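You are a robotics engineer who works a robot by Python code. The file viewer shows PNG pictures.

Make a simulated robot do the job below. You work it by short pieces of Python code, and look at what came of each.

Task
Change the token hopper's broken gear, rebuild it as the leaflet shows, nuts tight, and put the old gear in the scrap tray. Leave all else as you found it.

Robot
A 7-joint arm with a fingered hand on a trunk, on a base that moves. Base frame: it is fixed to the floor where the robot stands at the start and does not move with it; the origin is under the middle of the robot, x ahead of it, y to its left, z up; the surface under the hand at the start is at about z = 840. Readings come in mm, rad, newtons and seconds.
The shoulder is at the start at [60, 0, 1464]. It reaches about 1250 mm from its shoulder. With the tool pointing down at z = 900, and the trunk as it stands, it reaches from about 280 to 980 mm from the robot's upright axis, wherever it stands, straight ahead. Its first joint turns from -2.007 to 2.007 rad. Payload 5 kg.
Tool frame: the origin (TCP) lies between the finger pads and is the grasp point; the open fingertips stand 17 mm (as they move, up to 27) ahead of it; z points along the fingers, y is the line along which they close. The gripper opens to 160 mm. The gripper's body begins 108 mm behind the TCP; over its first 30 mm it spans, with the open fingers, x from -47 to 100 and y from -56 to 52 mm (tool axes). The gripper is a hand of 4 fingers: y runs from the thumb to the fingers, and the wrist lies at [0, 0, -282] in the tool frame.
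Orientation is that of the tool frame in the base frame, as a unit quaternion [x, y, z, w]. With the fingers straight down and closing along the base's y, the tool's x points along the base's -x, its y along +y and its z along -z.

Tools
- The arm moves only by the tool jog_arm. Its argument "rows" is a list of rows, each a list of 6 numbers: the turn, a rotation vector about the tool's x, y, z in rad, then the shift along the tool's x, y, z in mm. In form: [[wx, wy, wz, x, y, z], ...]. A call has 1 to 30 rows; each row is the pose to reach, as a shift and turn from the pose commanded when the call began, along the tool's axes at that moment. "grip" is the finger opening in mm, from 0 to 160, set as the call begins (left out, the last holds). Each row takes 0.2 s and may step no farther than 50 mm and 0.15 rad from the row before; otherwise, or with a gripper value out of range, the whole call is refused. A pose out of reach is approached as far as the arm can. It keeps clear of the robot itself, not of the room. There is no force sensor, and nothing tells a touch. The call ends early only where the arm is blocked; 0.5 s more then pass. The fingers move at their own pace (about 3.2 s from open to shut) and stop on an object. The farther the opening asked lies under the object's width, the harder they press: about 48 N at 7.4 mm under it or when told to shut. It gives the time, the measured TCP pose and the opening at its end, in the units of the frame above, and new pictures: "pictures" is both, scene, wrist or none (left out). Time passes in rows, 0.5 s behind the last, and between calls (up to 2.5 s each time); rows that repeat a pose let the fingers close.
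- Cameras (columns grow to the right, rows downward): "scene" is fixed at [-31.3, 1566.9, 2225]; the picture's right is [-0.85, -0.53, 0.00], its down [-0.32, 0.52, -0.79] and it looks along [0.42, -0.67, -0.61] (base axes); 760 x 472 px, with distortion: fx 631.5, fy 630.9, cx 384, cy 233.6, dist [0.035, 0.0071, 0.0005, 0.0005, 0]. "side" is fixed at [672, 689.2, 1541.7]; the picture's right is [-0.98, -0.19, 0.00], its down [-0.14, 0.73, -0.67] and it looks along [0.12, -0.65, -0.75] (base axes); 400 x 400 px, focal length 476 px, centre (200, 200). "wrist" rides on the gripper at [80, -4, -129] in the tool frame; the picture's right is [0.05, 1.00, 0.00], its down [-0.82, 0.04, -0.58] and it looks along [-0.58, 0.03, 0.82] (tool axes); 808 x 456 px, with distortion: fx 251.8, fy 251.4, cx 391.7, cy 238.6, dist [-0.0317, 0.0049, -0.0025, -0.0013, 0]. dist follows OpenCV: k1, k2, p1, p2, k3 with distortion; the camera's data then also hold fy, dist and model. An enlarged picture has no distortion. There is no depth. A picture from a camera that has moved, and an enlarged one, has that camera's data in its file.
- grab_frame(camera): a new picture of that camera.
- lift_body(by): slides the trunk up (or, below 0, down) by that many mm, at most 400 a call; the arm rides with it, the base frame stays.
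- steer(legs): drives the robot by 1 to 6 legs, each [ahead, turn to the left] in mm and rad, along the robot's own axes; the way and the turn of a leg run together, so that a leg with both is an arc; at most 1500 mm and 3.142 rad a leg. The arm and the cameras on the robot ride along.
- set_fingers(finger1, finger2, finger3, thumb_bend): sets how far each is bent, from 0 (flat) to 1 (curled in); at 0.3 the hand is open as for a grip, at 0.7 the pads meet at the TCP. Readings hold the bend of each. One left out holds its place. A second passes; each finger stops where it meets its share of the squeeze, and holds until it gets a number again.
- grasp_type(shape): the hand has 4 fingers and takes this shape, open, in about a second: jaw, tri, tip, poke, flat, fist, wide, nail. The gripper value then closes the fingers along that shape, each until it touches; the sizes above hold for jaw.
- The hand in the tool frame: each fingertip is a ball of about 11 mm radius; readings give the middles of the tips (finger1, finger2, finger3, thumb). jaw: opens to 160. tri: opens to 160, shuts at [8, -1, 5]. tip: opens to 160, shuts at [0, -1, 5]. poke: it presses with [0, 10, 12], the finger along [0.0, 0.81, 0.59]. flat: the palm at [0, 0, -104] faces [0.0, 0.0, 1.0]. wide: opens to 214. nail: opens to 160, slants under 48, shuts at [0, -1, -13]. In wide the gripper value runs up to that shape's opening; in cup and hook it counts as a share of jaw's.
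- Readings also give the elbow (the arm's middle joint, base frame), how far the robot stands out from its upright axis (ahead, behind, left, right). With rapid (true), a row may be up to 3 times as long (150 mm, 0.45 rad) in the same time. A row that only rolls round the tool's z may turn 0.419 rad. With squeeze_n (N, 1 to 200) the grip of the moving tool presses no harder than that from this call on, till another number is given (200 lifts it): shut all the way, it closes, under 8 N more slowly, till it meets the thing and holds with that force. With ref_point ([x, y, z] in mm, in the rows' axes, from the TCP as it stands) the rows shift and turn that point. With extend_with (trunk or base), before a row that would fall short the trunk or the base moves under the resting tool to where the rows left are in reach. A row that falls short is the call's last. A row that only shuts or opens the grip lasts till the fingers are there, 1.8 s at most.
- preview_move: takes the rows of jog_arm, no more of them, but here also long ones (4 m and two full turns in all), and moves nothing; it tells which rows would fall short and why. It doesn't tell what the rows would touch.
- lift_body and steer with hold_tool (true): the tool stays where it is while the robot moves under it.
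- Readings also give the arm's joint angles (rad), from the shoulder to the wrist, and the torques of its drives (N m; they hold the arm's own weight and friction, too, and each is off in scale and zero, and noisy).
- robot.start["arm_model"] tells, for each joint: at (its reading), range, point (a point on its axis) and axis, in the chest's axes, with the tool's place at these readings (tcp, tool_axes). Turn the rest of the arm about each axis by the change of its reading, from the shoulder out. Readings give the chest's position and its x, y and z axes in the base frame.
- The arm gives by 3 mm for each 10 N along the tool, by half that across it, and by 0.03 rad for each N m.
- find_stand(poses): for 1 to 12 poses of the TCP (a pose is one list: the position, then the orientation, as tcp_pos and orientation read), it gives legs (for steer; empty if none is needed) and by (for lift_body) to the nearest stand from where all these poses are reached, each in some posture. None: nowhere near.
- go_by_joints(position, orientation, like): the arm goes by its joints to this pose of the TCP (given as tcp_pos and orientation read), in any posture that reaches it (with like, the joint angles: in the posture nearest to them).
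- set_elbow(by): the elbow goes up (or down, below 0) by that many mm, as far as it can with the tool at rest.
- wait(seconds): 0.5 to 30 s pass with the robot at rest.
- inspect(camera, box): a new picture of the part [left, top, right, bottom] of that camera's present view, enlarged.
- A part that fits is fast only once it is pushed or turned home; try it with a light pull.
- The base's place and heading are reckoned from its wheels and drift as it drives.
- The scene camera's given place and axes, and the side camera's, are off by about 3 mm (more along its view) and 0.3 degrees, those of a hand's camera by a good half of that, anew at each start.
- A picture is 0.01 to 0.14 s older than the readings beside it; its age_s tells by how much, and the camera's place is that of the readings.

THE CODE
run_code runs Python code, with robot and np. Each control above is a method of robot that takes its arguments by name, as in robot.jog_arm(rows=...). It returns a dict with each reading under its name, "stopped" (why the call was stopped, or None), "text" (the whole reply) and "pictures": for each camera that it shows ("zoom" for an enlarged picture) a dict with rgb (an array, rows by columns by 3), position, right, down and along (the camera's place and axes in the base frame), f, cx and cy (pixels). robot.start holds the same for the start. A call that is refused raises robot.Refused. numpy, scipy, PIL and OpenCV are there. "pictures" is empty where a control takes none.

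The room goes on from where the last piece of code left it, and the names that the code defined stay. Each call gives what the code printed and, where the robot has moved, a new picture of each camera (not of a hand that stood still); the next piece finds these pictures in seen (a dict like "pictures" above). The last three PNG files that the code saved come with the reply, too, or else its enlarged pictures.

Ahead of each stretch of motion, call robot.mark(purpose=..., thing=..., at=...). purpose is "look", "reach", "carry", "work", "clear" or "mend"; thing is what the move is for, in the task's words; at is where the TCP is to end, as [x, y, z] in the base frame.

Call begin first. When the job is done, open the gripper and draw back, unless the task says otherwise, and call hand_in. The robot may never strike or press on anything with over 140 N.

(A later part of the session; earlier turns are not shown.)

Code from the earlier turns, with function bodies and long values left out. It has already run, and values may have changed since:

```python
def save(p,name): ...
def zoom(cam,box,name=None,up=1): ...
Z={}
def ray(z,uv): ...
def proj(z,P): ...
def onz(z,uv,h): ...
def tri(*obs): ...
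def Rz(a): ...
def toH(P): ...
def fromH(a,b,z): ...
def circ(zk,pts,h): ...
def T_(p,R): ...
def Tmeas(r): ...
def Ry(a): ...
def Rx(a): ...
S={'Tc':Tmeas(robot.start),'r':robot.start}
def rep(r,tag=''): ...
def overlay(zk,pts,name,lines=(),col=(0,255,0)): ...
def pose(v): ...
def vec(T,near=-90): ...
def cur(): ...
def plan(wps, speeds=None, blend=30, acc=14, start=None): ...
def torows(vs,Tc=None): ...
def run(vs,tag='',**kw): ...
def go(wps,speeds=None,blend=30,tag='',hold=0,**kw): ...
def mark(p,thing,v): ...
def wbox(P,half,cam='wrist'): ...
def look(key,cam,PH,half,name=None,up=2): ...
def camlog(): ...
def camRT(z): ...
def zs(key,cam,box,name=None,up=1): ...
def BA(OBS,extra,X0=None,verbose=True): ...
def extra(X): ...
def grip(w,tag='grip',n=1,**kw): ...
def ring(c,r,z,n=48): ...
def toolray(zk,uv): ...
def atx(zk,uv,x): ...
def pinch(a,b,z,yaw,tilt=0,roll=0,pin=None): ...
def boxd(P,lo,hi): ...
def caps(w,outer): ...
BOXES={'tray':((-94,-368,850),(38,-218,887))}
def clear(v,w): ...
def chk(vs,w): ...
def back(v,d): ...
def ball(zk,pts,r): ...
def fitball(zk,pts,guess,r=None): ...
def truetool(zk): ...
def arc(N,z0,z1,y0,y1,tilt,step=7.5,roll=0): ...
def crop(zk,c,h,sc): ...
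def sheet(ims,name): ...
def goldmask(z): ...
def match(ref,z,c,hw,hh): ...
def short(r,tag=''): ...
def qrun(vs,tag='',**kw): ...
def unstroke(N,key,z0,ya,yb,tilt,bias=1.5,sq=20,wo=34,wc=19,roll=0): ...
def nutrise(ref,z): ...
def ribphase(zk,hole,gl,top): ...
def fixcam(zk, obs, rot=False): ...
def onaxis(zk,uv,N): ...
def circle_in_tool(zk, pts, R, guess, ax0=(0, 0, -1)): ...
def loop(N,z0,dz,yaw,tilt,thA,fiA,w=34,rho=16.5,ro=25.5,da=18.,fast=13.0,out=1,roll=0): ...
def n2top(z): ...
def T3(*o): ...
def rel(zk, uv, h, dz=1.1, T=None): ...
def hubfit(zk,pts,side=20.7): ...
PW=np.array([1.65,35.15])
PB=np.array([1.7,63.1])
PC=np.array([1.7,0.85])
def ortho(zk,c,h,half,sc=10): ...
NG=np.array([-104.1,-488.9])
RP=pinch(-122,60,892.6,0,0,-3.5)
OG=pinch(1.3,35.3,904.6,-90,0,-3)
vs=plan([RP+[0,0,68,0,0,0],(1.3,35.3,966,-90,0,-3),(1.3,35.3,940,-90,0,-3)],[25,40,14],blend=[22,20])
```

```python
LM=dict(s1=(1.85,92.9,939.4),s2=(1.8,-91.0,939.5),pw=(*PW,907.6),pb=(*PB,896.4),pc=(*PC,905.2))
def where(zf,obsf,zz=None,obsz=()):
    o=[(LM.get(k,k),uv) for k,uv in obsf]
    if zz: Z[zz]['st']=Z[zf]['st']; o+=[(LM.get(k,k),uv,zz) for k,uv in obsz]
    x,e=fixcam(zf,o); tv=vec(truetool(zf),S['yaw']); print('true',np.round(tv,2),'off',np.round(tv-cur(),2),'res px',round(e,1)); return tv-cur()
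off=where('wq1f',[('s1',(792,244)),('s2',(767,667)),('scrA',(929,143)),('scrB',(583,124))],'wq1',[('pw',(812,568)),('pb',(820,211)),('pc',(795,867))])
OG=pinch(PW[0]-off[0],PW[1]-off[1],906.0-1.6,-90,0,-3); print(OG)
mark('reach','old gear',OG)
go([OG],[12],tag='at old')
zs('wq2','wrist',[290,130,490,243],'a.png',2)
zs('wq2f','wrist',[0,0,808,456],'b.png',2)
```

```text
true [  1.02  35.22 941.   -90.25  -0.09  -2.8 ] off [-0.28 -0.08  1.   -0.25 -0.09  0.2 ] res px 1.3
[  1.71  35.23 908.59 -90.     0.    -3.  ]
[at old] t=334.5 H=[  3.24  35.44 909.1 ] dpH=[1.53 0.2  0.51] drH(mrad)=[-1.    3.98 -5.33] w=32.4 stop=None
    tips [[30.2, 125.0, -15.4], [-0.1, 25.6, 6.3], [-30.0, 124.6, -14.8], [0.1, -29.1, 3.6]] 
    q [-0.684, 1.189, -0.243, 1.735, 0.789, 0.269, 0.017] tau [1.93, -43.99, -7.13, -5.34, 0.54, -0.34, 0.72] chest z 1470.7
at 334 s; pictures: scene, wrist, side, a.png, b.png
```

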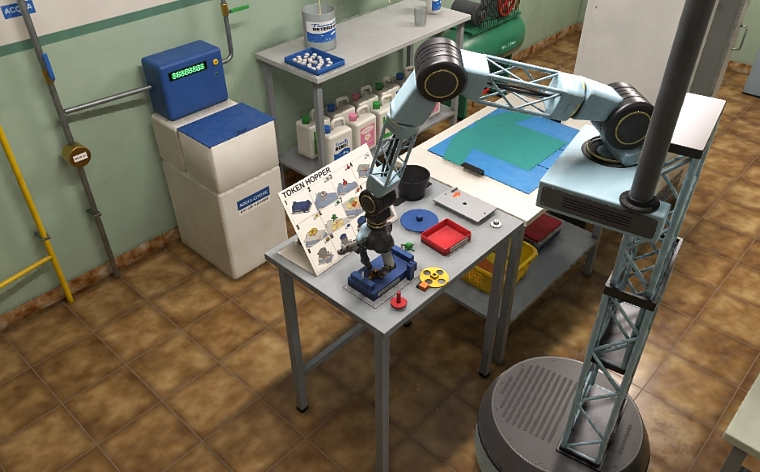

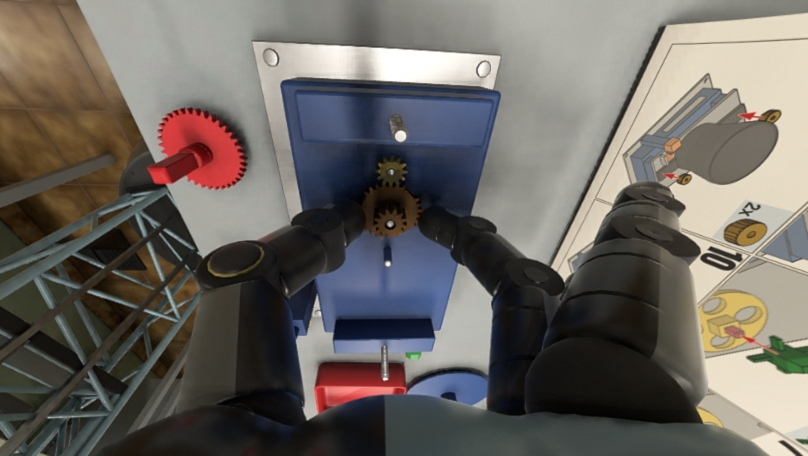

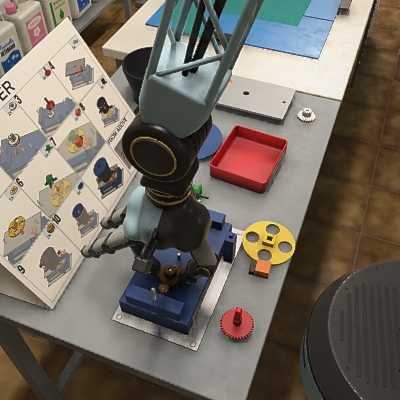

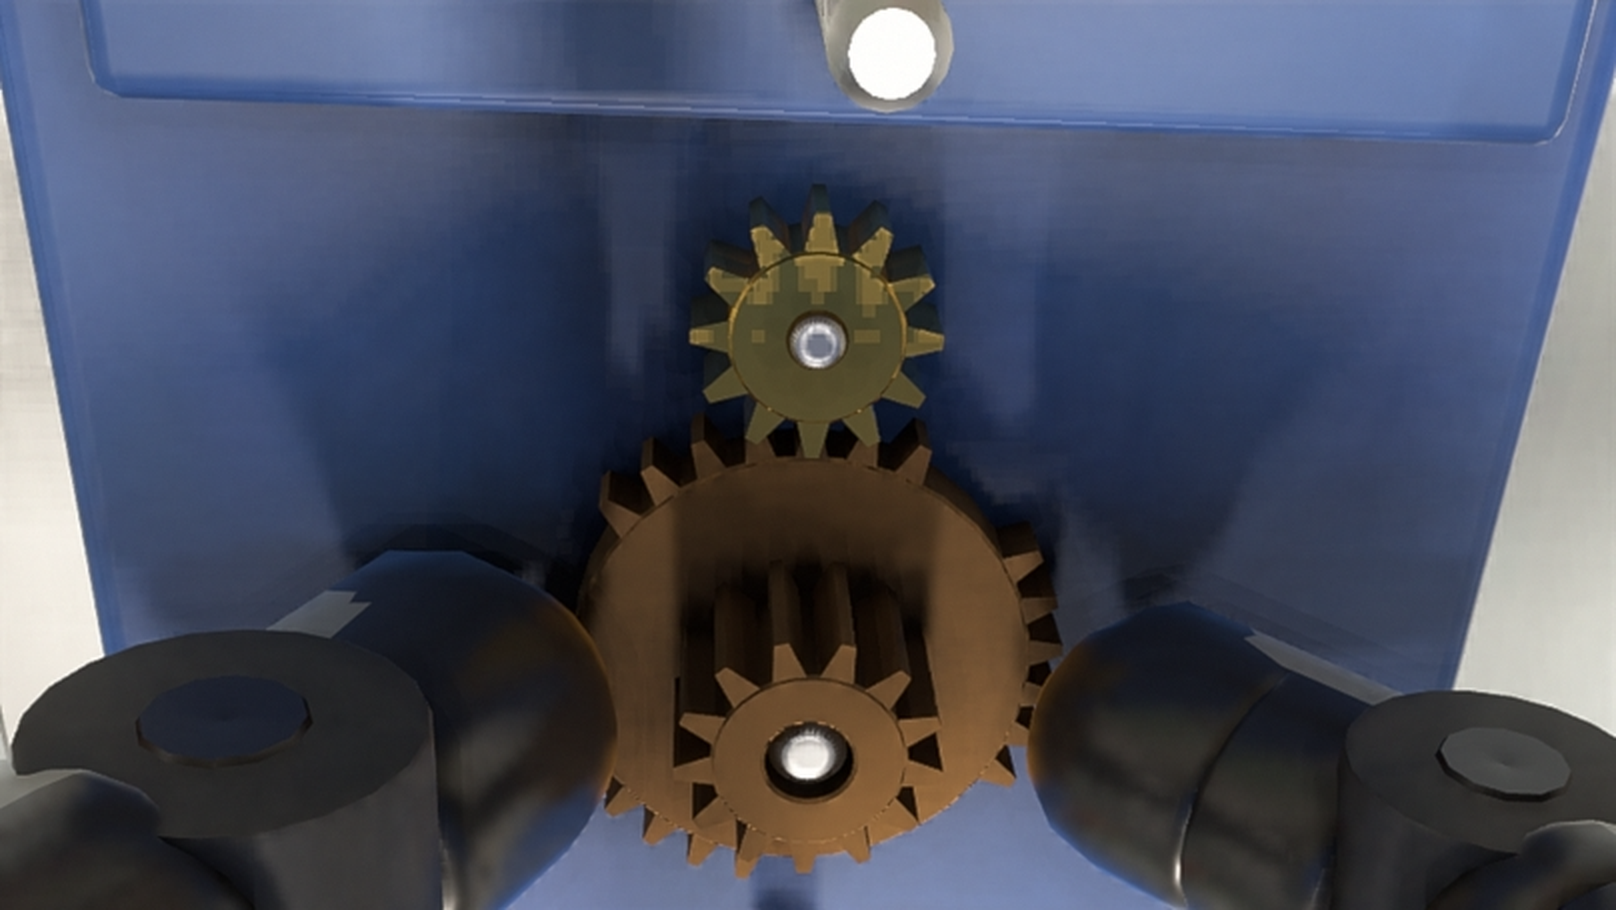

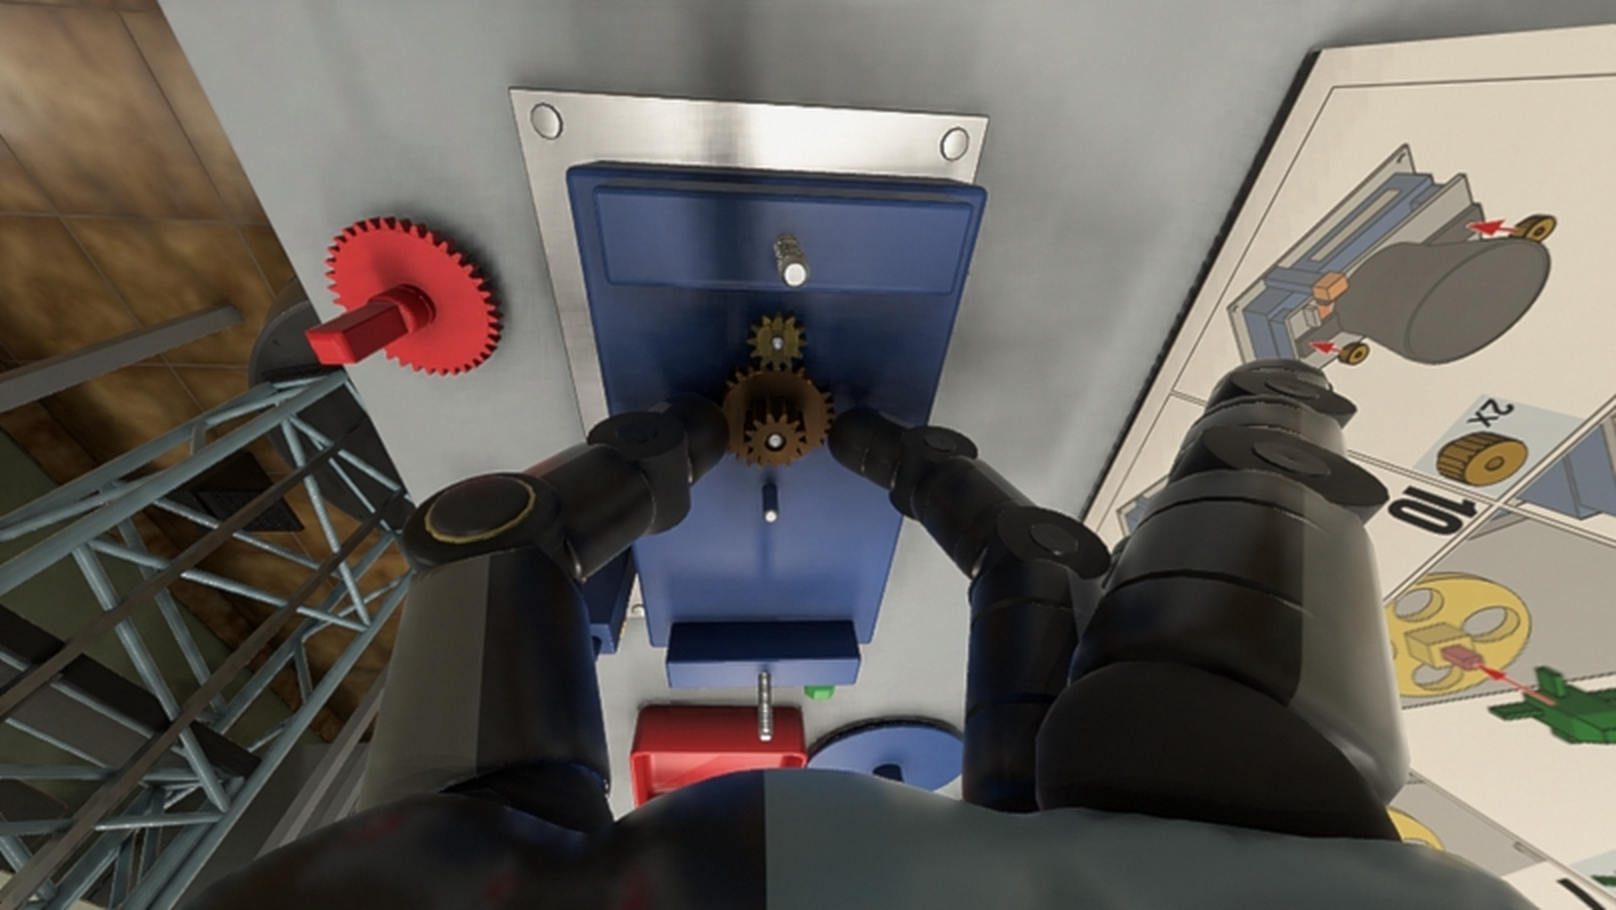

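```python
off=where('wq2f',[('s1',(794,273)),('s2',(765,735)),('scrA',(954,144)),('scrB',(547,121)),('pc',(770,516))],'wq2',[('pw',(810,757)),('pb',(817,343)),('s1',(892,54))])
go([OG+[-0.5,0,0,0,0,0]],[2],tag='pinch old',grip=6,squeeze_n=14,hold=4)
zs('wq3','wrist',[290,130,490,243],'a.png',2)
TP=pinch(-28,-292,879,-180,0,-20)
mark('carry','old gear',TP)
go([OG+[0,0,30,0,0,0]],[8],tag='old up')
zs('wq4','wrist',[290,130,490,243],'b.png',2)
look('sq4','side',(0,35,910),33.4,'c.png',2)
```

```text
true [  2.88  34.92 909.01 -90.27  -0.    -2.76] off [ 1.17 -0.31  0.41 -0.27 -0.    0.24] res px 3.8
[pinch old] t=336.6 H=[  2.36  33.64 908.6 ] dpH=[ 1.15 -1.59  0.01] drH(mrad)=[-0.77  1.13 -4.05] w=19.2 stop=None
    tips [[30.1, 103.3, 0.9], [-0.3, 20.3, 6.2], [-30.4, 97.3, 3.8], [0.5, -18.6, 2.8]] 
    q [-0.684, 1.187, -0.241, 1.738, 0.789, 0.265, 0.017] tau [1.57, -43.25, -7.31, -5.48, 0.44, -0.29, 0.74] chest z 1470.7
[old up] t=337.9 H=[  1.91  36.   939.9 ] dpH=[0.2  0.76 1.31] drH(mrad)=[ 1.79  4.21 -3.99] w=18.9 stop=None
    tips [[30.4, 93.9, 3.8], [-0.3, 20.3, 6.2], [-29.9, 94.1, 3.7], [0.6, -19.0, 2.2]] 
    q [-0.702, 1.133, -0.264, 1.773, 0.775, 0.293, 0.031] tau [1.35, -42.69, -8.01, -5.45, 0.36, -0.19, 0.78] chest z 1470.7
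at 338 s; pictures: scene, wrist, side, a.png, b.png, c.png
```

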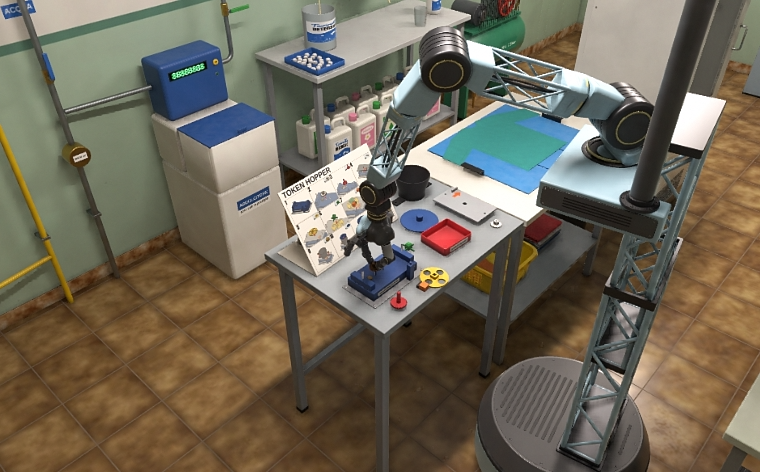

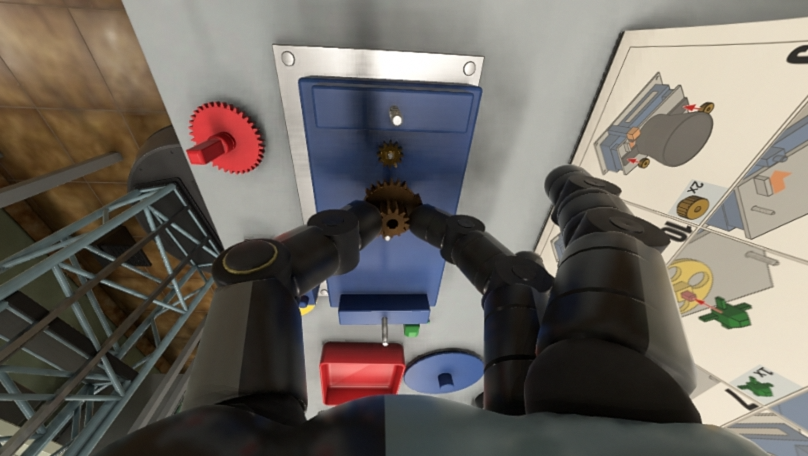

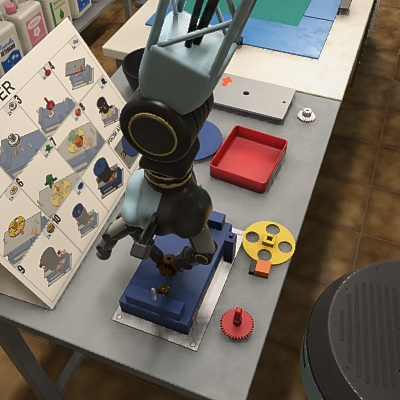

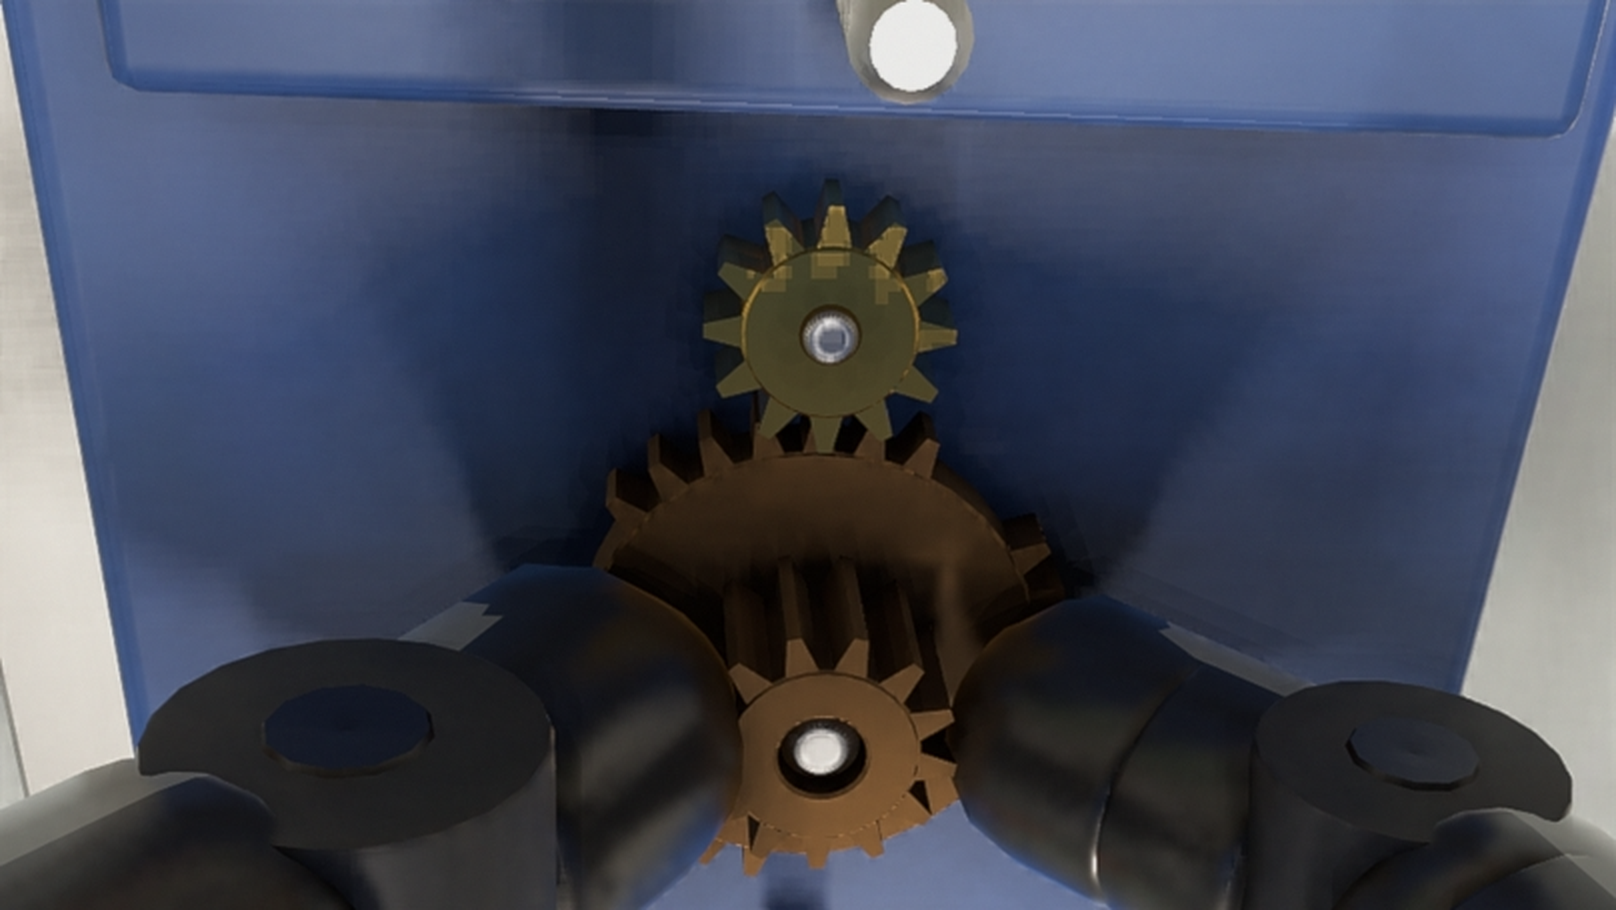

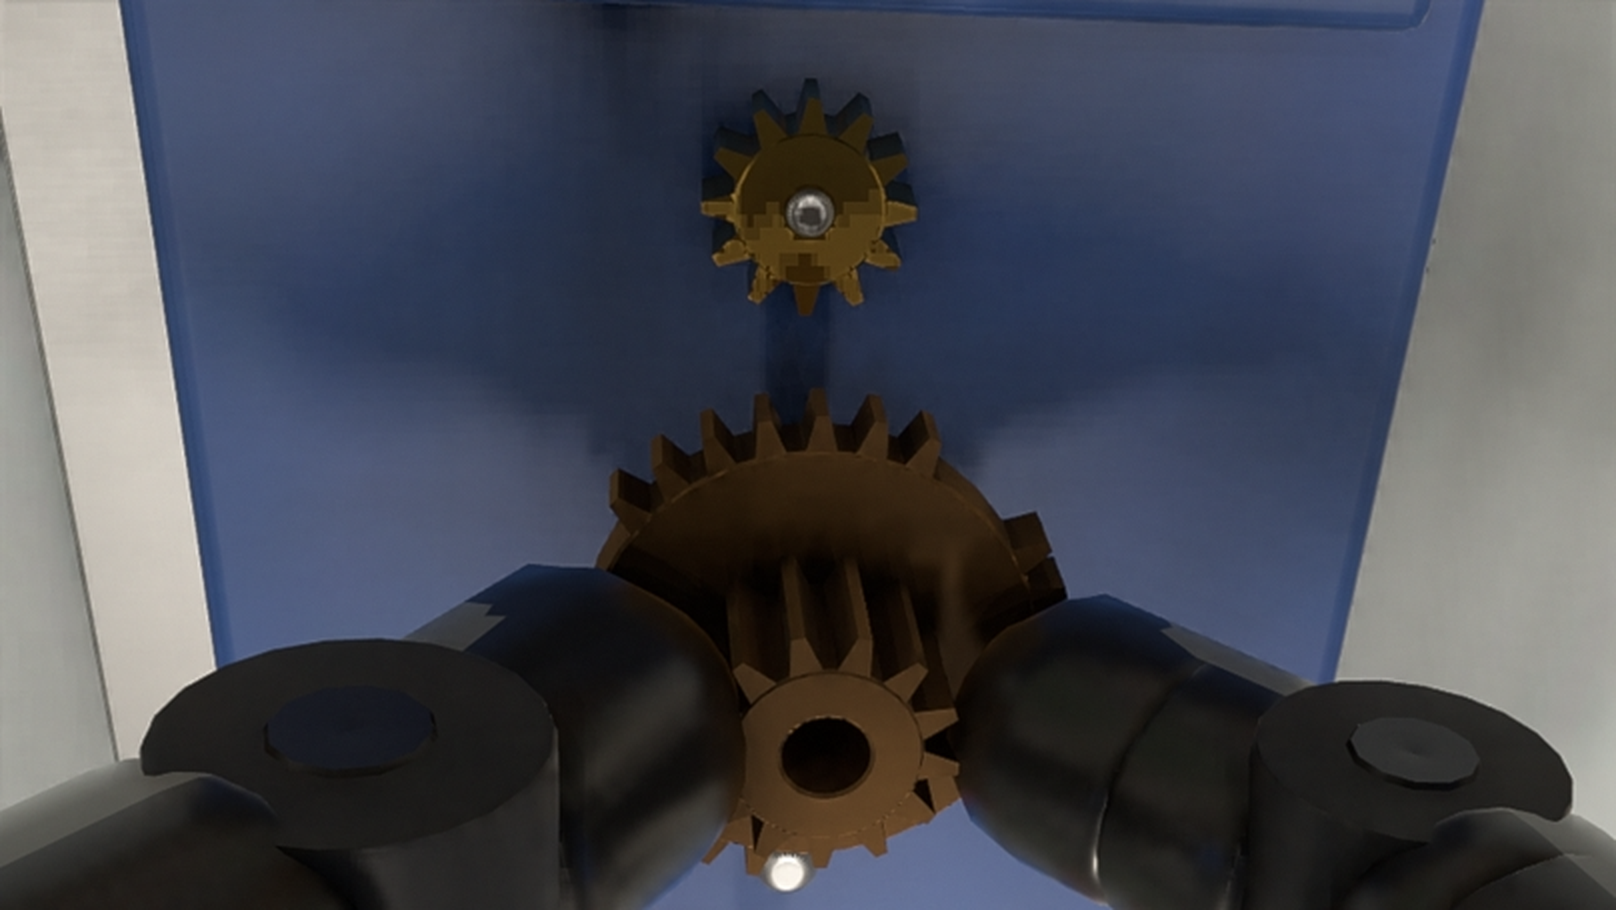

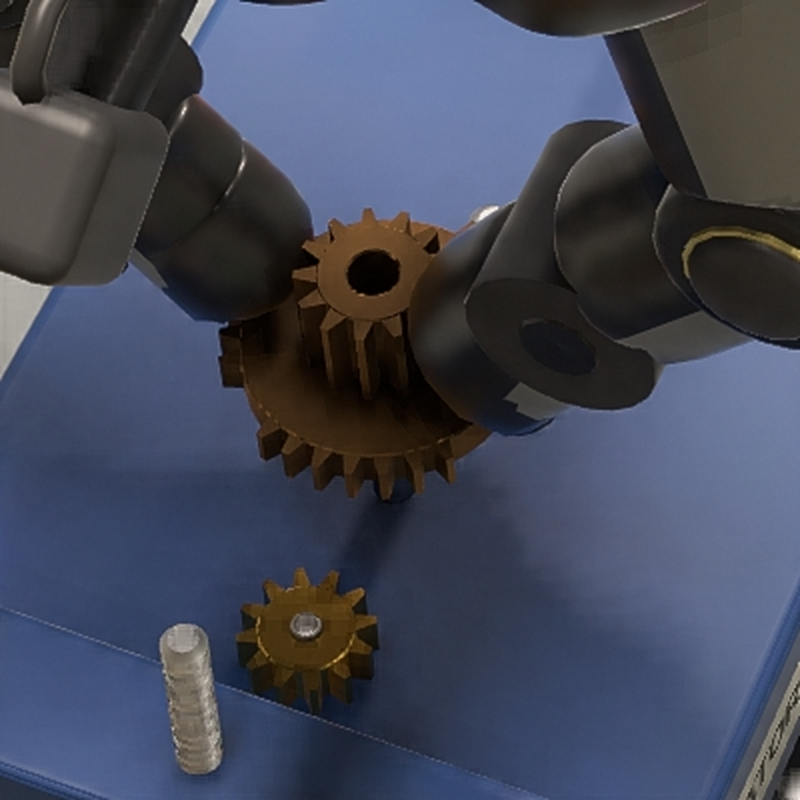

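```python
del BOXES['tray']
BOXES['trayN']=((-85,-226,850),(38,-215,886)); BOXES['trayF']=((-92,-368,850),(30,-355,886)); BOXES['trayL']=((-92,-368,850),(-78,-215,886)); BOXES['trayR']=((25,-368,850),(38,-215,886))
TP=pinch(-27,-294,875.0,-180,0,-20)
mark('carry','old gear',TP)
vs=plan([(1.7,25,975,-92,0,-3),(-27,TP[1],965,-180,0,-20),TP+[0,0,12,0,0,0],TP],[20,32,22,7],blend=[20,35,5],acc=10)
chk(vs,19); chk([TP],32)
run(vs,'old in tray')
zs('wq5','wrist',[290,130,490,243],'a.png',2)
look('sq5','side',(-27,-294,880),50,'c.png',2)
```

```text
24 rows; clearance bowl,deck,orange,rib,leaflet,table,boxes [1009.    43.5   33.  1009.    86.8    6.9   -0.2] [ 0  0  7  0  0 23 23]
1 rows; clearance bowl,deck,orange,rib,leaflet,table,boxes [1009.    97.2  137.4 1009.   154.5    4.7   -3.1] [0 0 0 0 0 0 0]
[old in tray] t=343.4 H=[ -26.48 -293.25  880.9 ] dpH=[ 0.52 -0.68  1.95] drH(mrad)=[-4.64  3.08 -0.47] w=18.9 stop=None
    tips [[30.4, 93.9, 3.8], [-0.3, 20.3, 6.2], [-29.9, 94.1, 3.7], [-0.1, -19.1, 3.0]] 
    q [-0.681, 1.363, -0.562, 1.983, 1.304, 0.286, 0.915] tau [0.84, -38.01, -14.13, 1.47, 0.36, -0.47, 0.69] chest z 1470.6
at 343 s; pictures: scene, wrist, side, a.png, c.png
```

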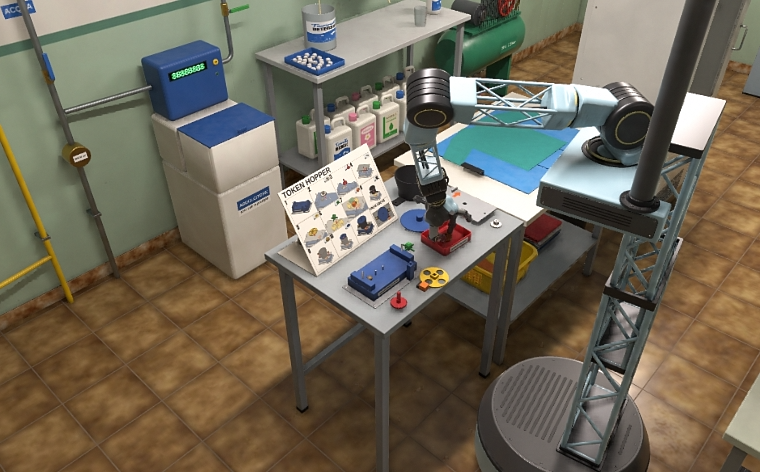

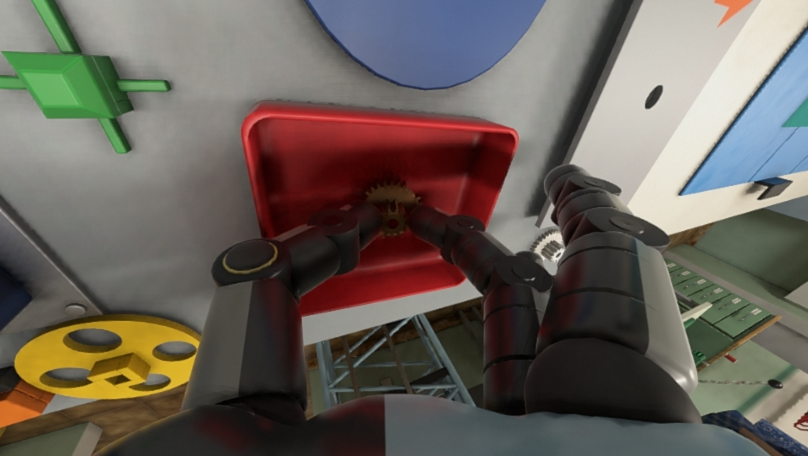

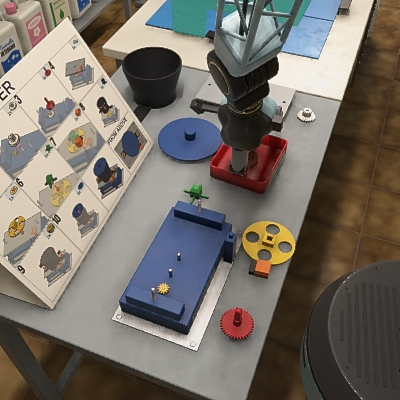

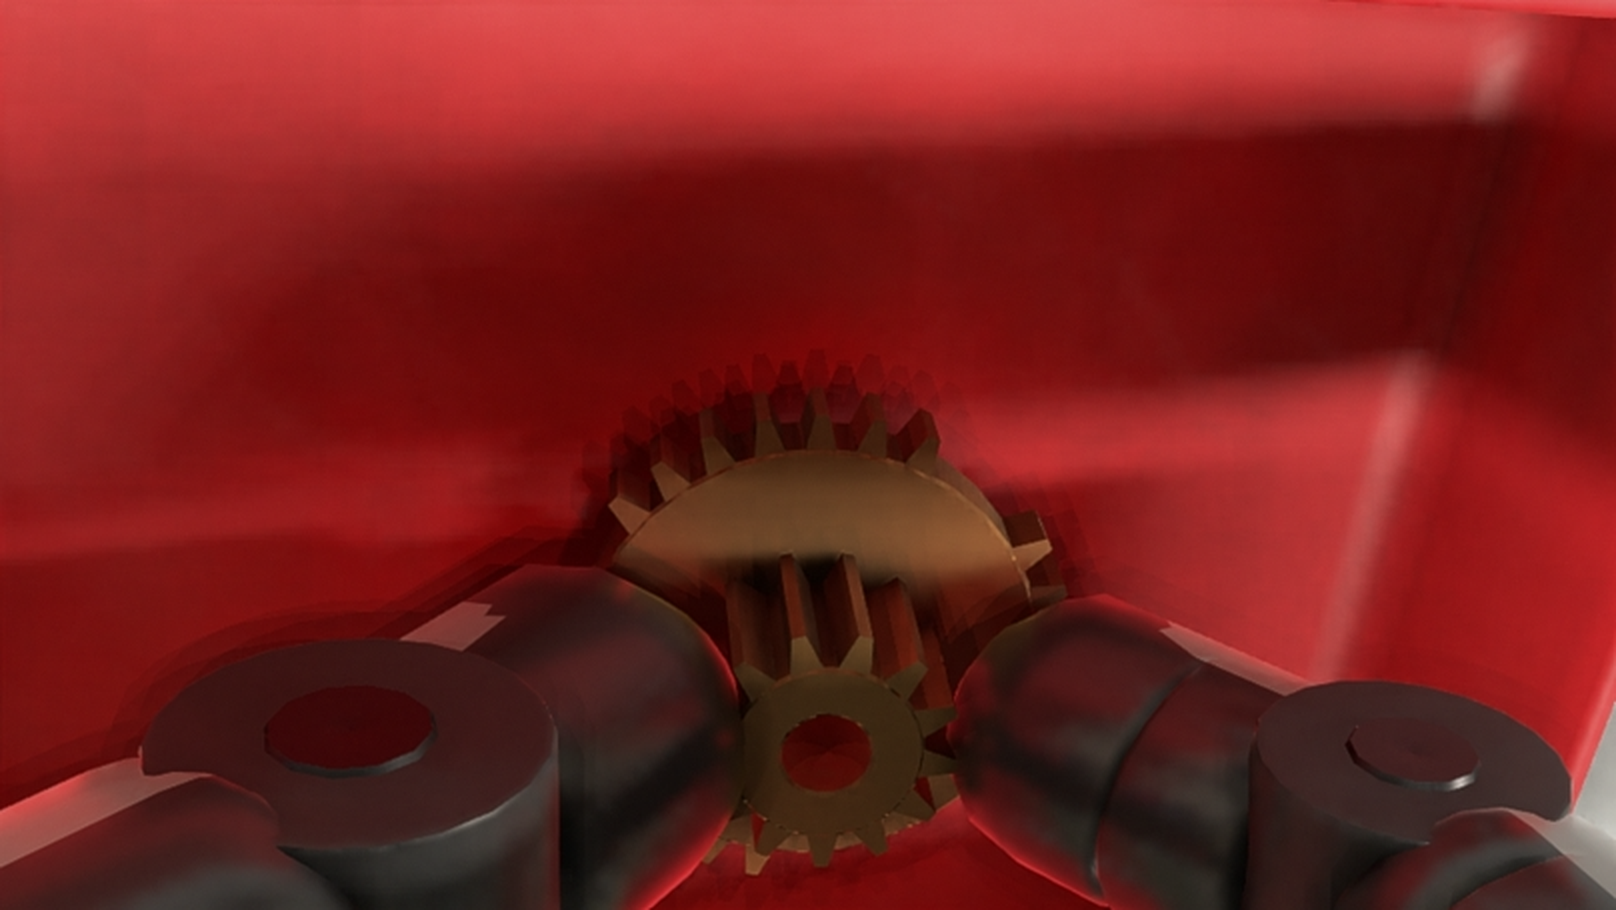

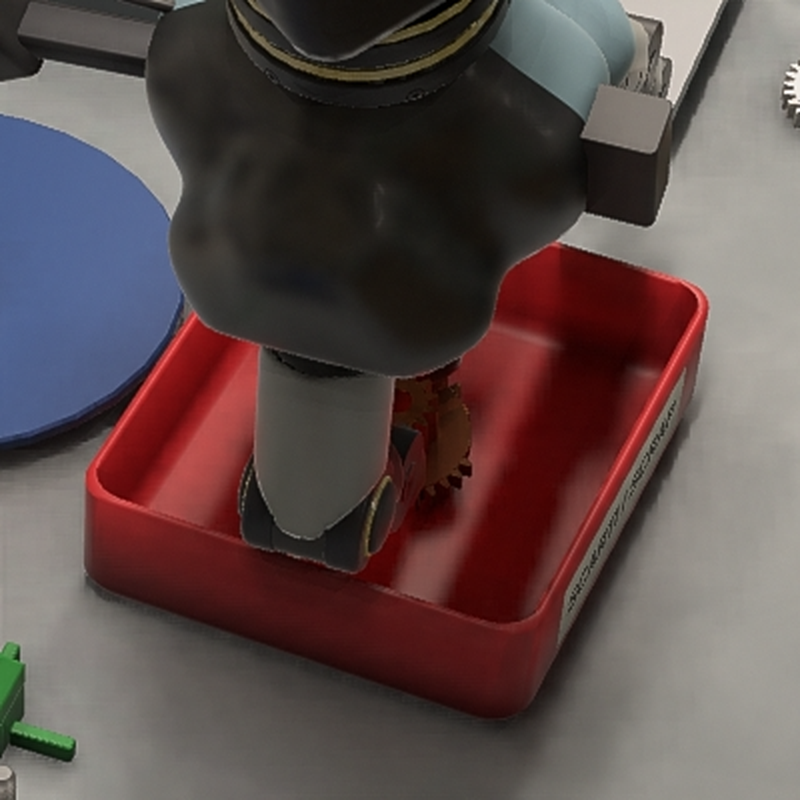

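```python
NGG=pinch(*NG,868.4-1.2,-186,0,-4.5)
mark('clear','old gear',TP+[0,-4,50,0,0,0])
go([TP+[0,-4,1,0,0,0]],[2],tag='release old',grip=30,hold=1)
zs('wq6','wrist',[290,130,490,243],'a.png',2)
mark('reach','new gear',NGG)
vs=plan([TP+[0,-4,62,0,0,4],(NGG[0],NGG[1],935,-186,0,-4.5),NGG+[0,0,30,0,0,0]],[22,40,14],blend=[25,22])
chk(vs[2:],32); chk([NGG],32)
run(vs,'over new',grip=32)
zs('wn1','wrist',[290,130,490,243],'b.png',2)
look('sq7','side',(-27,-294,880),50,'c.png',2)
```

```text
[release old] t=344.6 H=[ -25.91 -296.8   881.6 ] dpH=[ 1.09 -0.24  1.65] drH(mrad)=[-2.46  0.96 -2.12] w=31.8 stop=None
    tips [[29.8, 124.5, -15.0], [0.0, 26.1, 6.1], [-30.0, 124.9, -15.2], [-0.1, -27.9, 4.3]] 
    q [-0.668, 1.36, -0.557, 1.986, 1.311, 0.278, 0.897] tau [1.74, -36.66, -12.53, 0.51, 0.31, -0.31, 0.75] chest z 1472.4
9 rows; clearance bowl,deck,orange,rib,leaflet,table,boxes [1009.   129.7  152.  1009.   186.1   34.1   23.3] [0 0 0 0 0 8 8]
1 rows; clearance bowl,deck,orange,rib,leaflet,table,boxes [1009.   306.1  342.5 1009.   284.5    4.1   18.7] [0 0 0 0 0 0 0]
[over new] t=347.3 H=[-104.9  -487.44  903.5 ] dpH=[-0.83  1.13  2.11] drH(mrad)=[-2.23 -1.41  2.89] w=31.1 stop=None
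    tips [[29.8, 124.5, -15.0], [0.0, 26.1, 6.1], [-30.0, 124.9, -15.2], [-0.2, -28.8, 3.8]] 
    q [-0.269, 1.384, -0.679, 2.227, 2.079, 0.689, -0.239] tau [1.19, -34.05, -14.21, 4.41, 0.61, -0.32, 0.71] chest z 1467.3
at 347 s; pictures: scene, wrist, side, a.png, b.png, c.png
```

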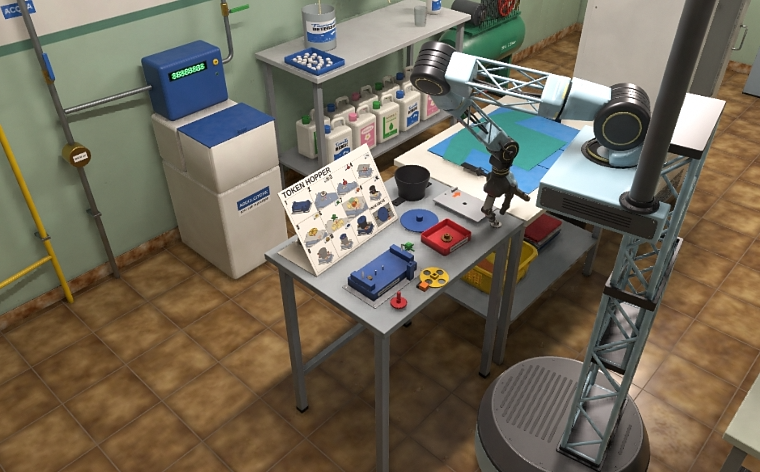

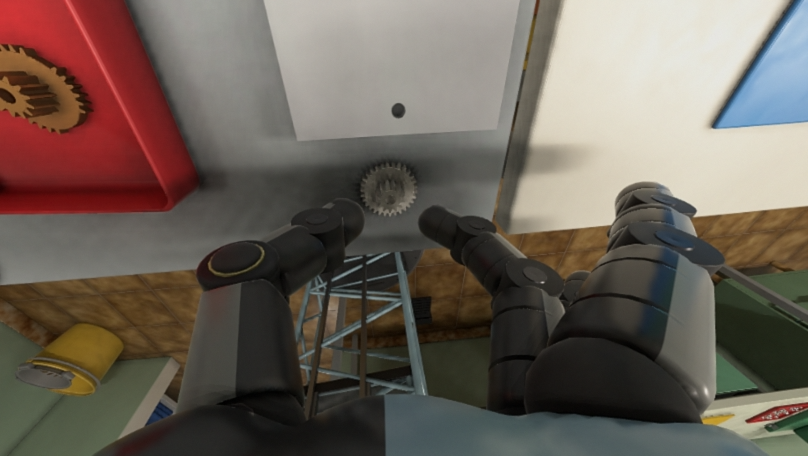

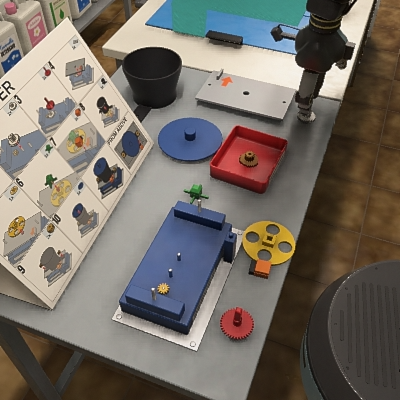

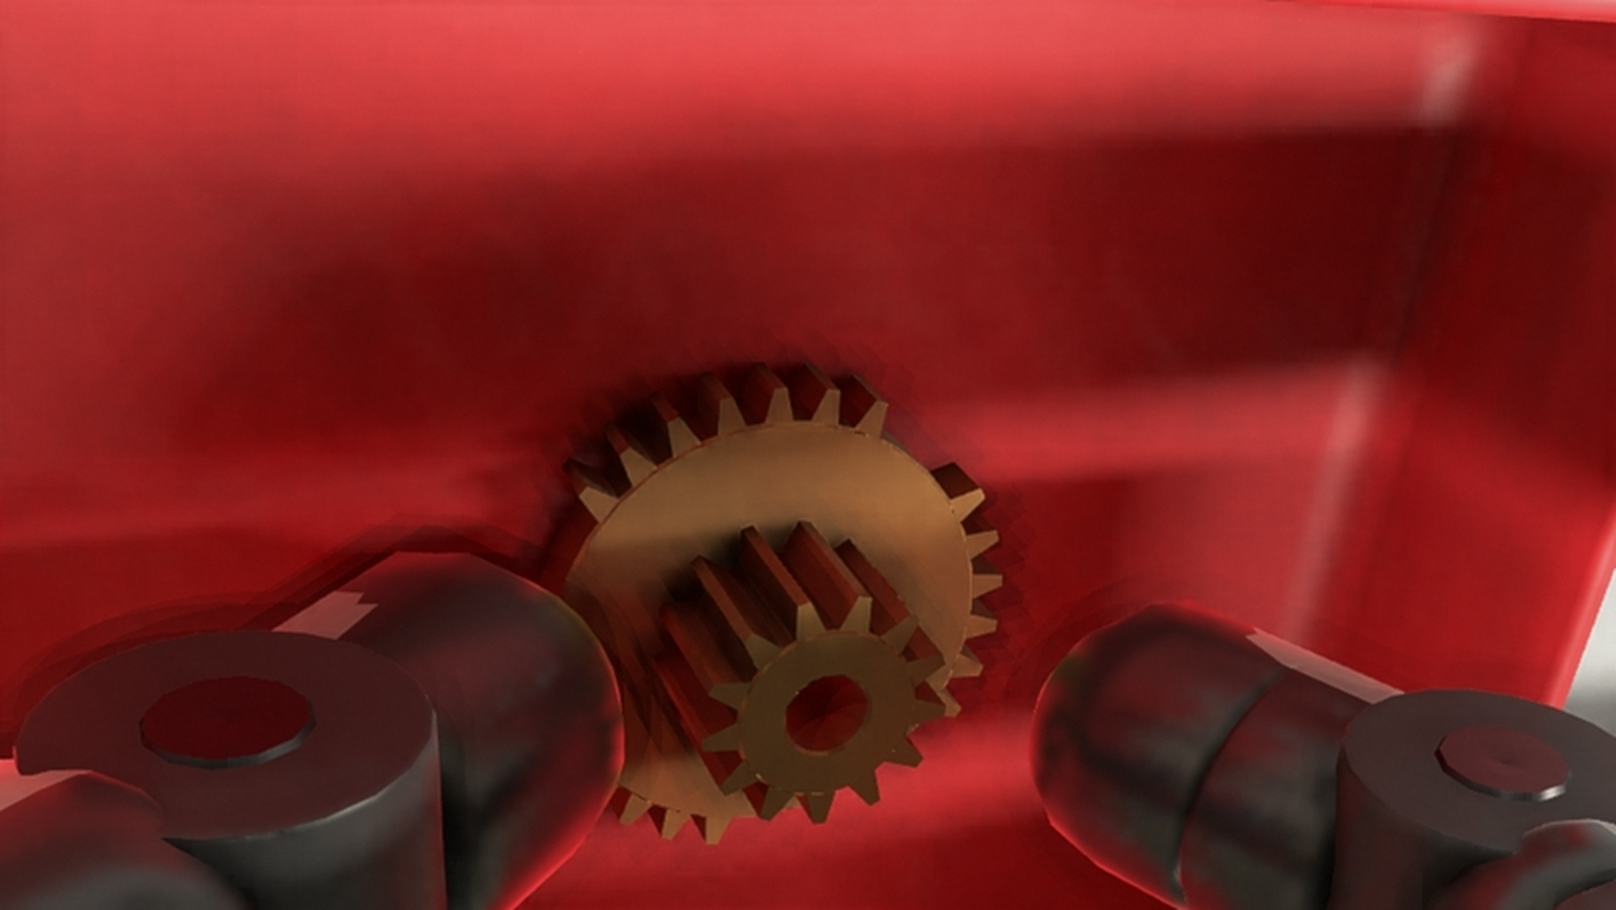

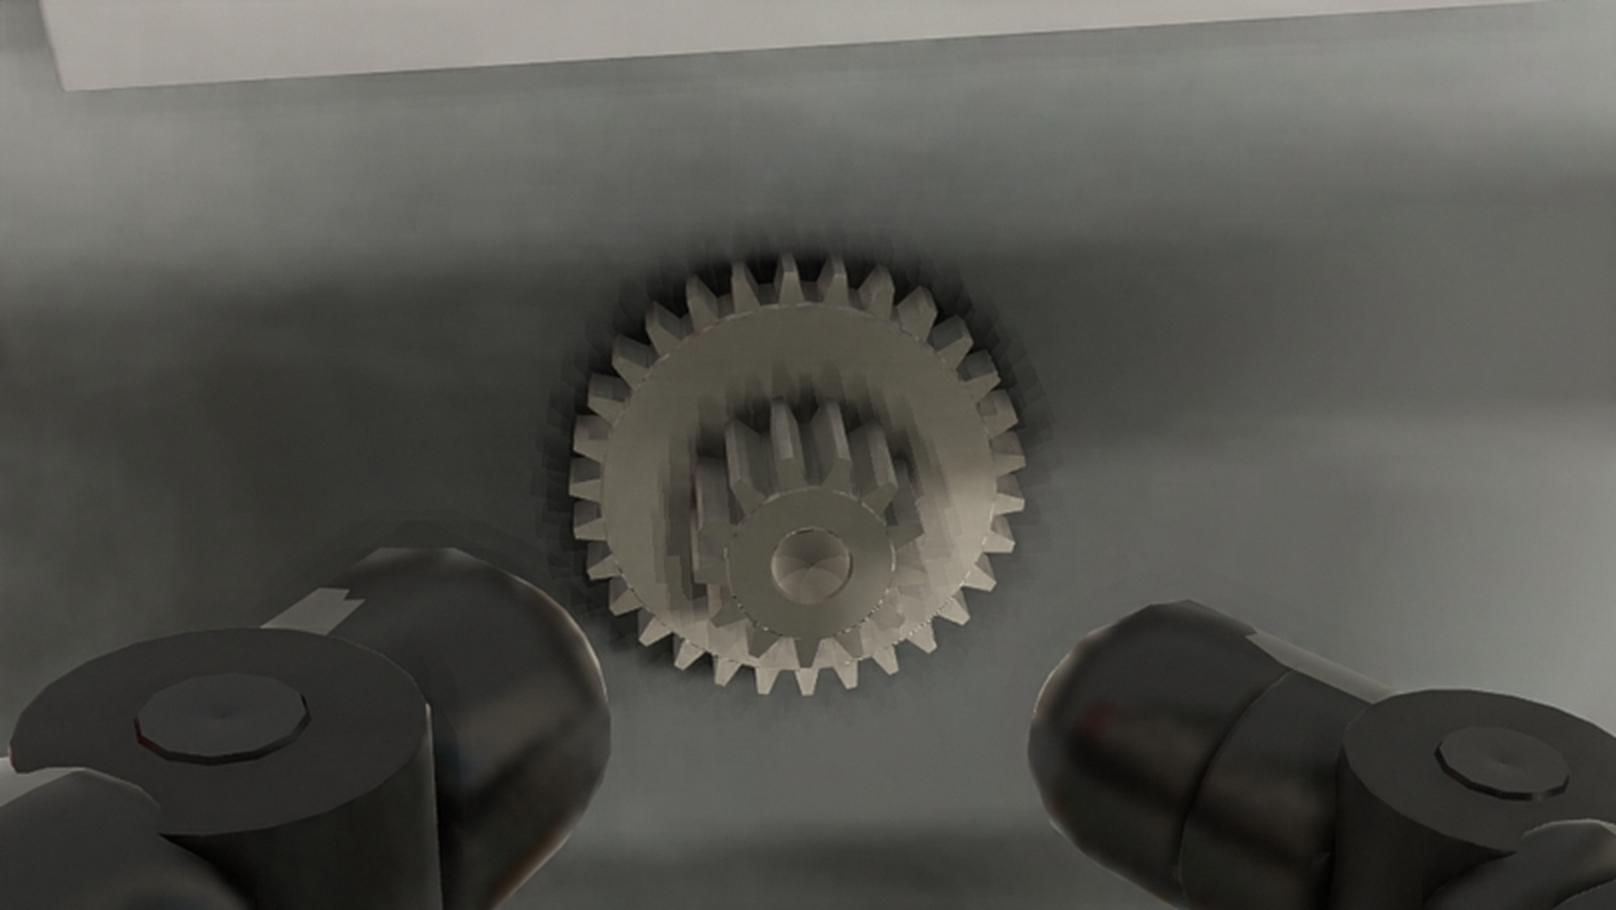

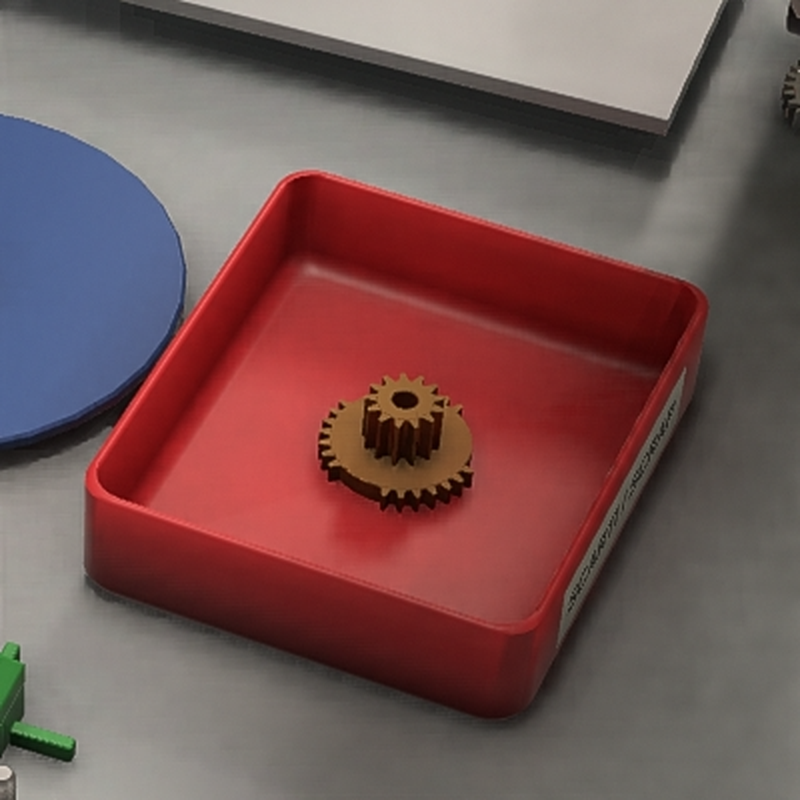

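```python
g=rel('wn1',(811,566),871.0,dz=1.8); print(g)
NGG=pinch(g[0],g[1],868.4-1.3,-186,0,-4.5); print(NGG)
mark('reach','new gear',NGG)
go([NGG],[12],tag='at new')
zs('wn2','wrist',[290,130,490,243],'a.png',2)
```

```text
[-103.56 -490.12  871.  ]
[-103.52 -489.79  871.29 -186.      0.     -4.5 ]
[at new] t=348.4 H=[-103.61 -487.81  872.7 ] dpH=[-0.09  1.98  1.41] drH(mrad)=[-2.23 -1.41  2.89] w=31.1 stop=None
    tips [[29.8, 124.5, -15.0], [0.0, 26.1, 6.1], [-30.0, 124.9, -15.2], [-0.2, -28.8, 3.8]] 
    q [-0.258, 1.44, -0.654, 2.183, 2.122, 0.689, -0.25] tau [0.85, -33.51, -14.07, 4.86, 0.56, -0.23, 0.75] chest z 1467.4
at 348 s; pictures: scene, wrist, side, a.png
```

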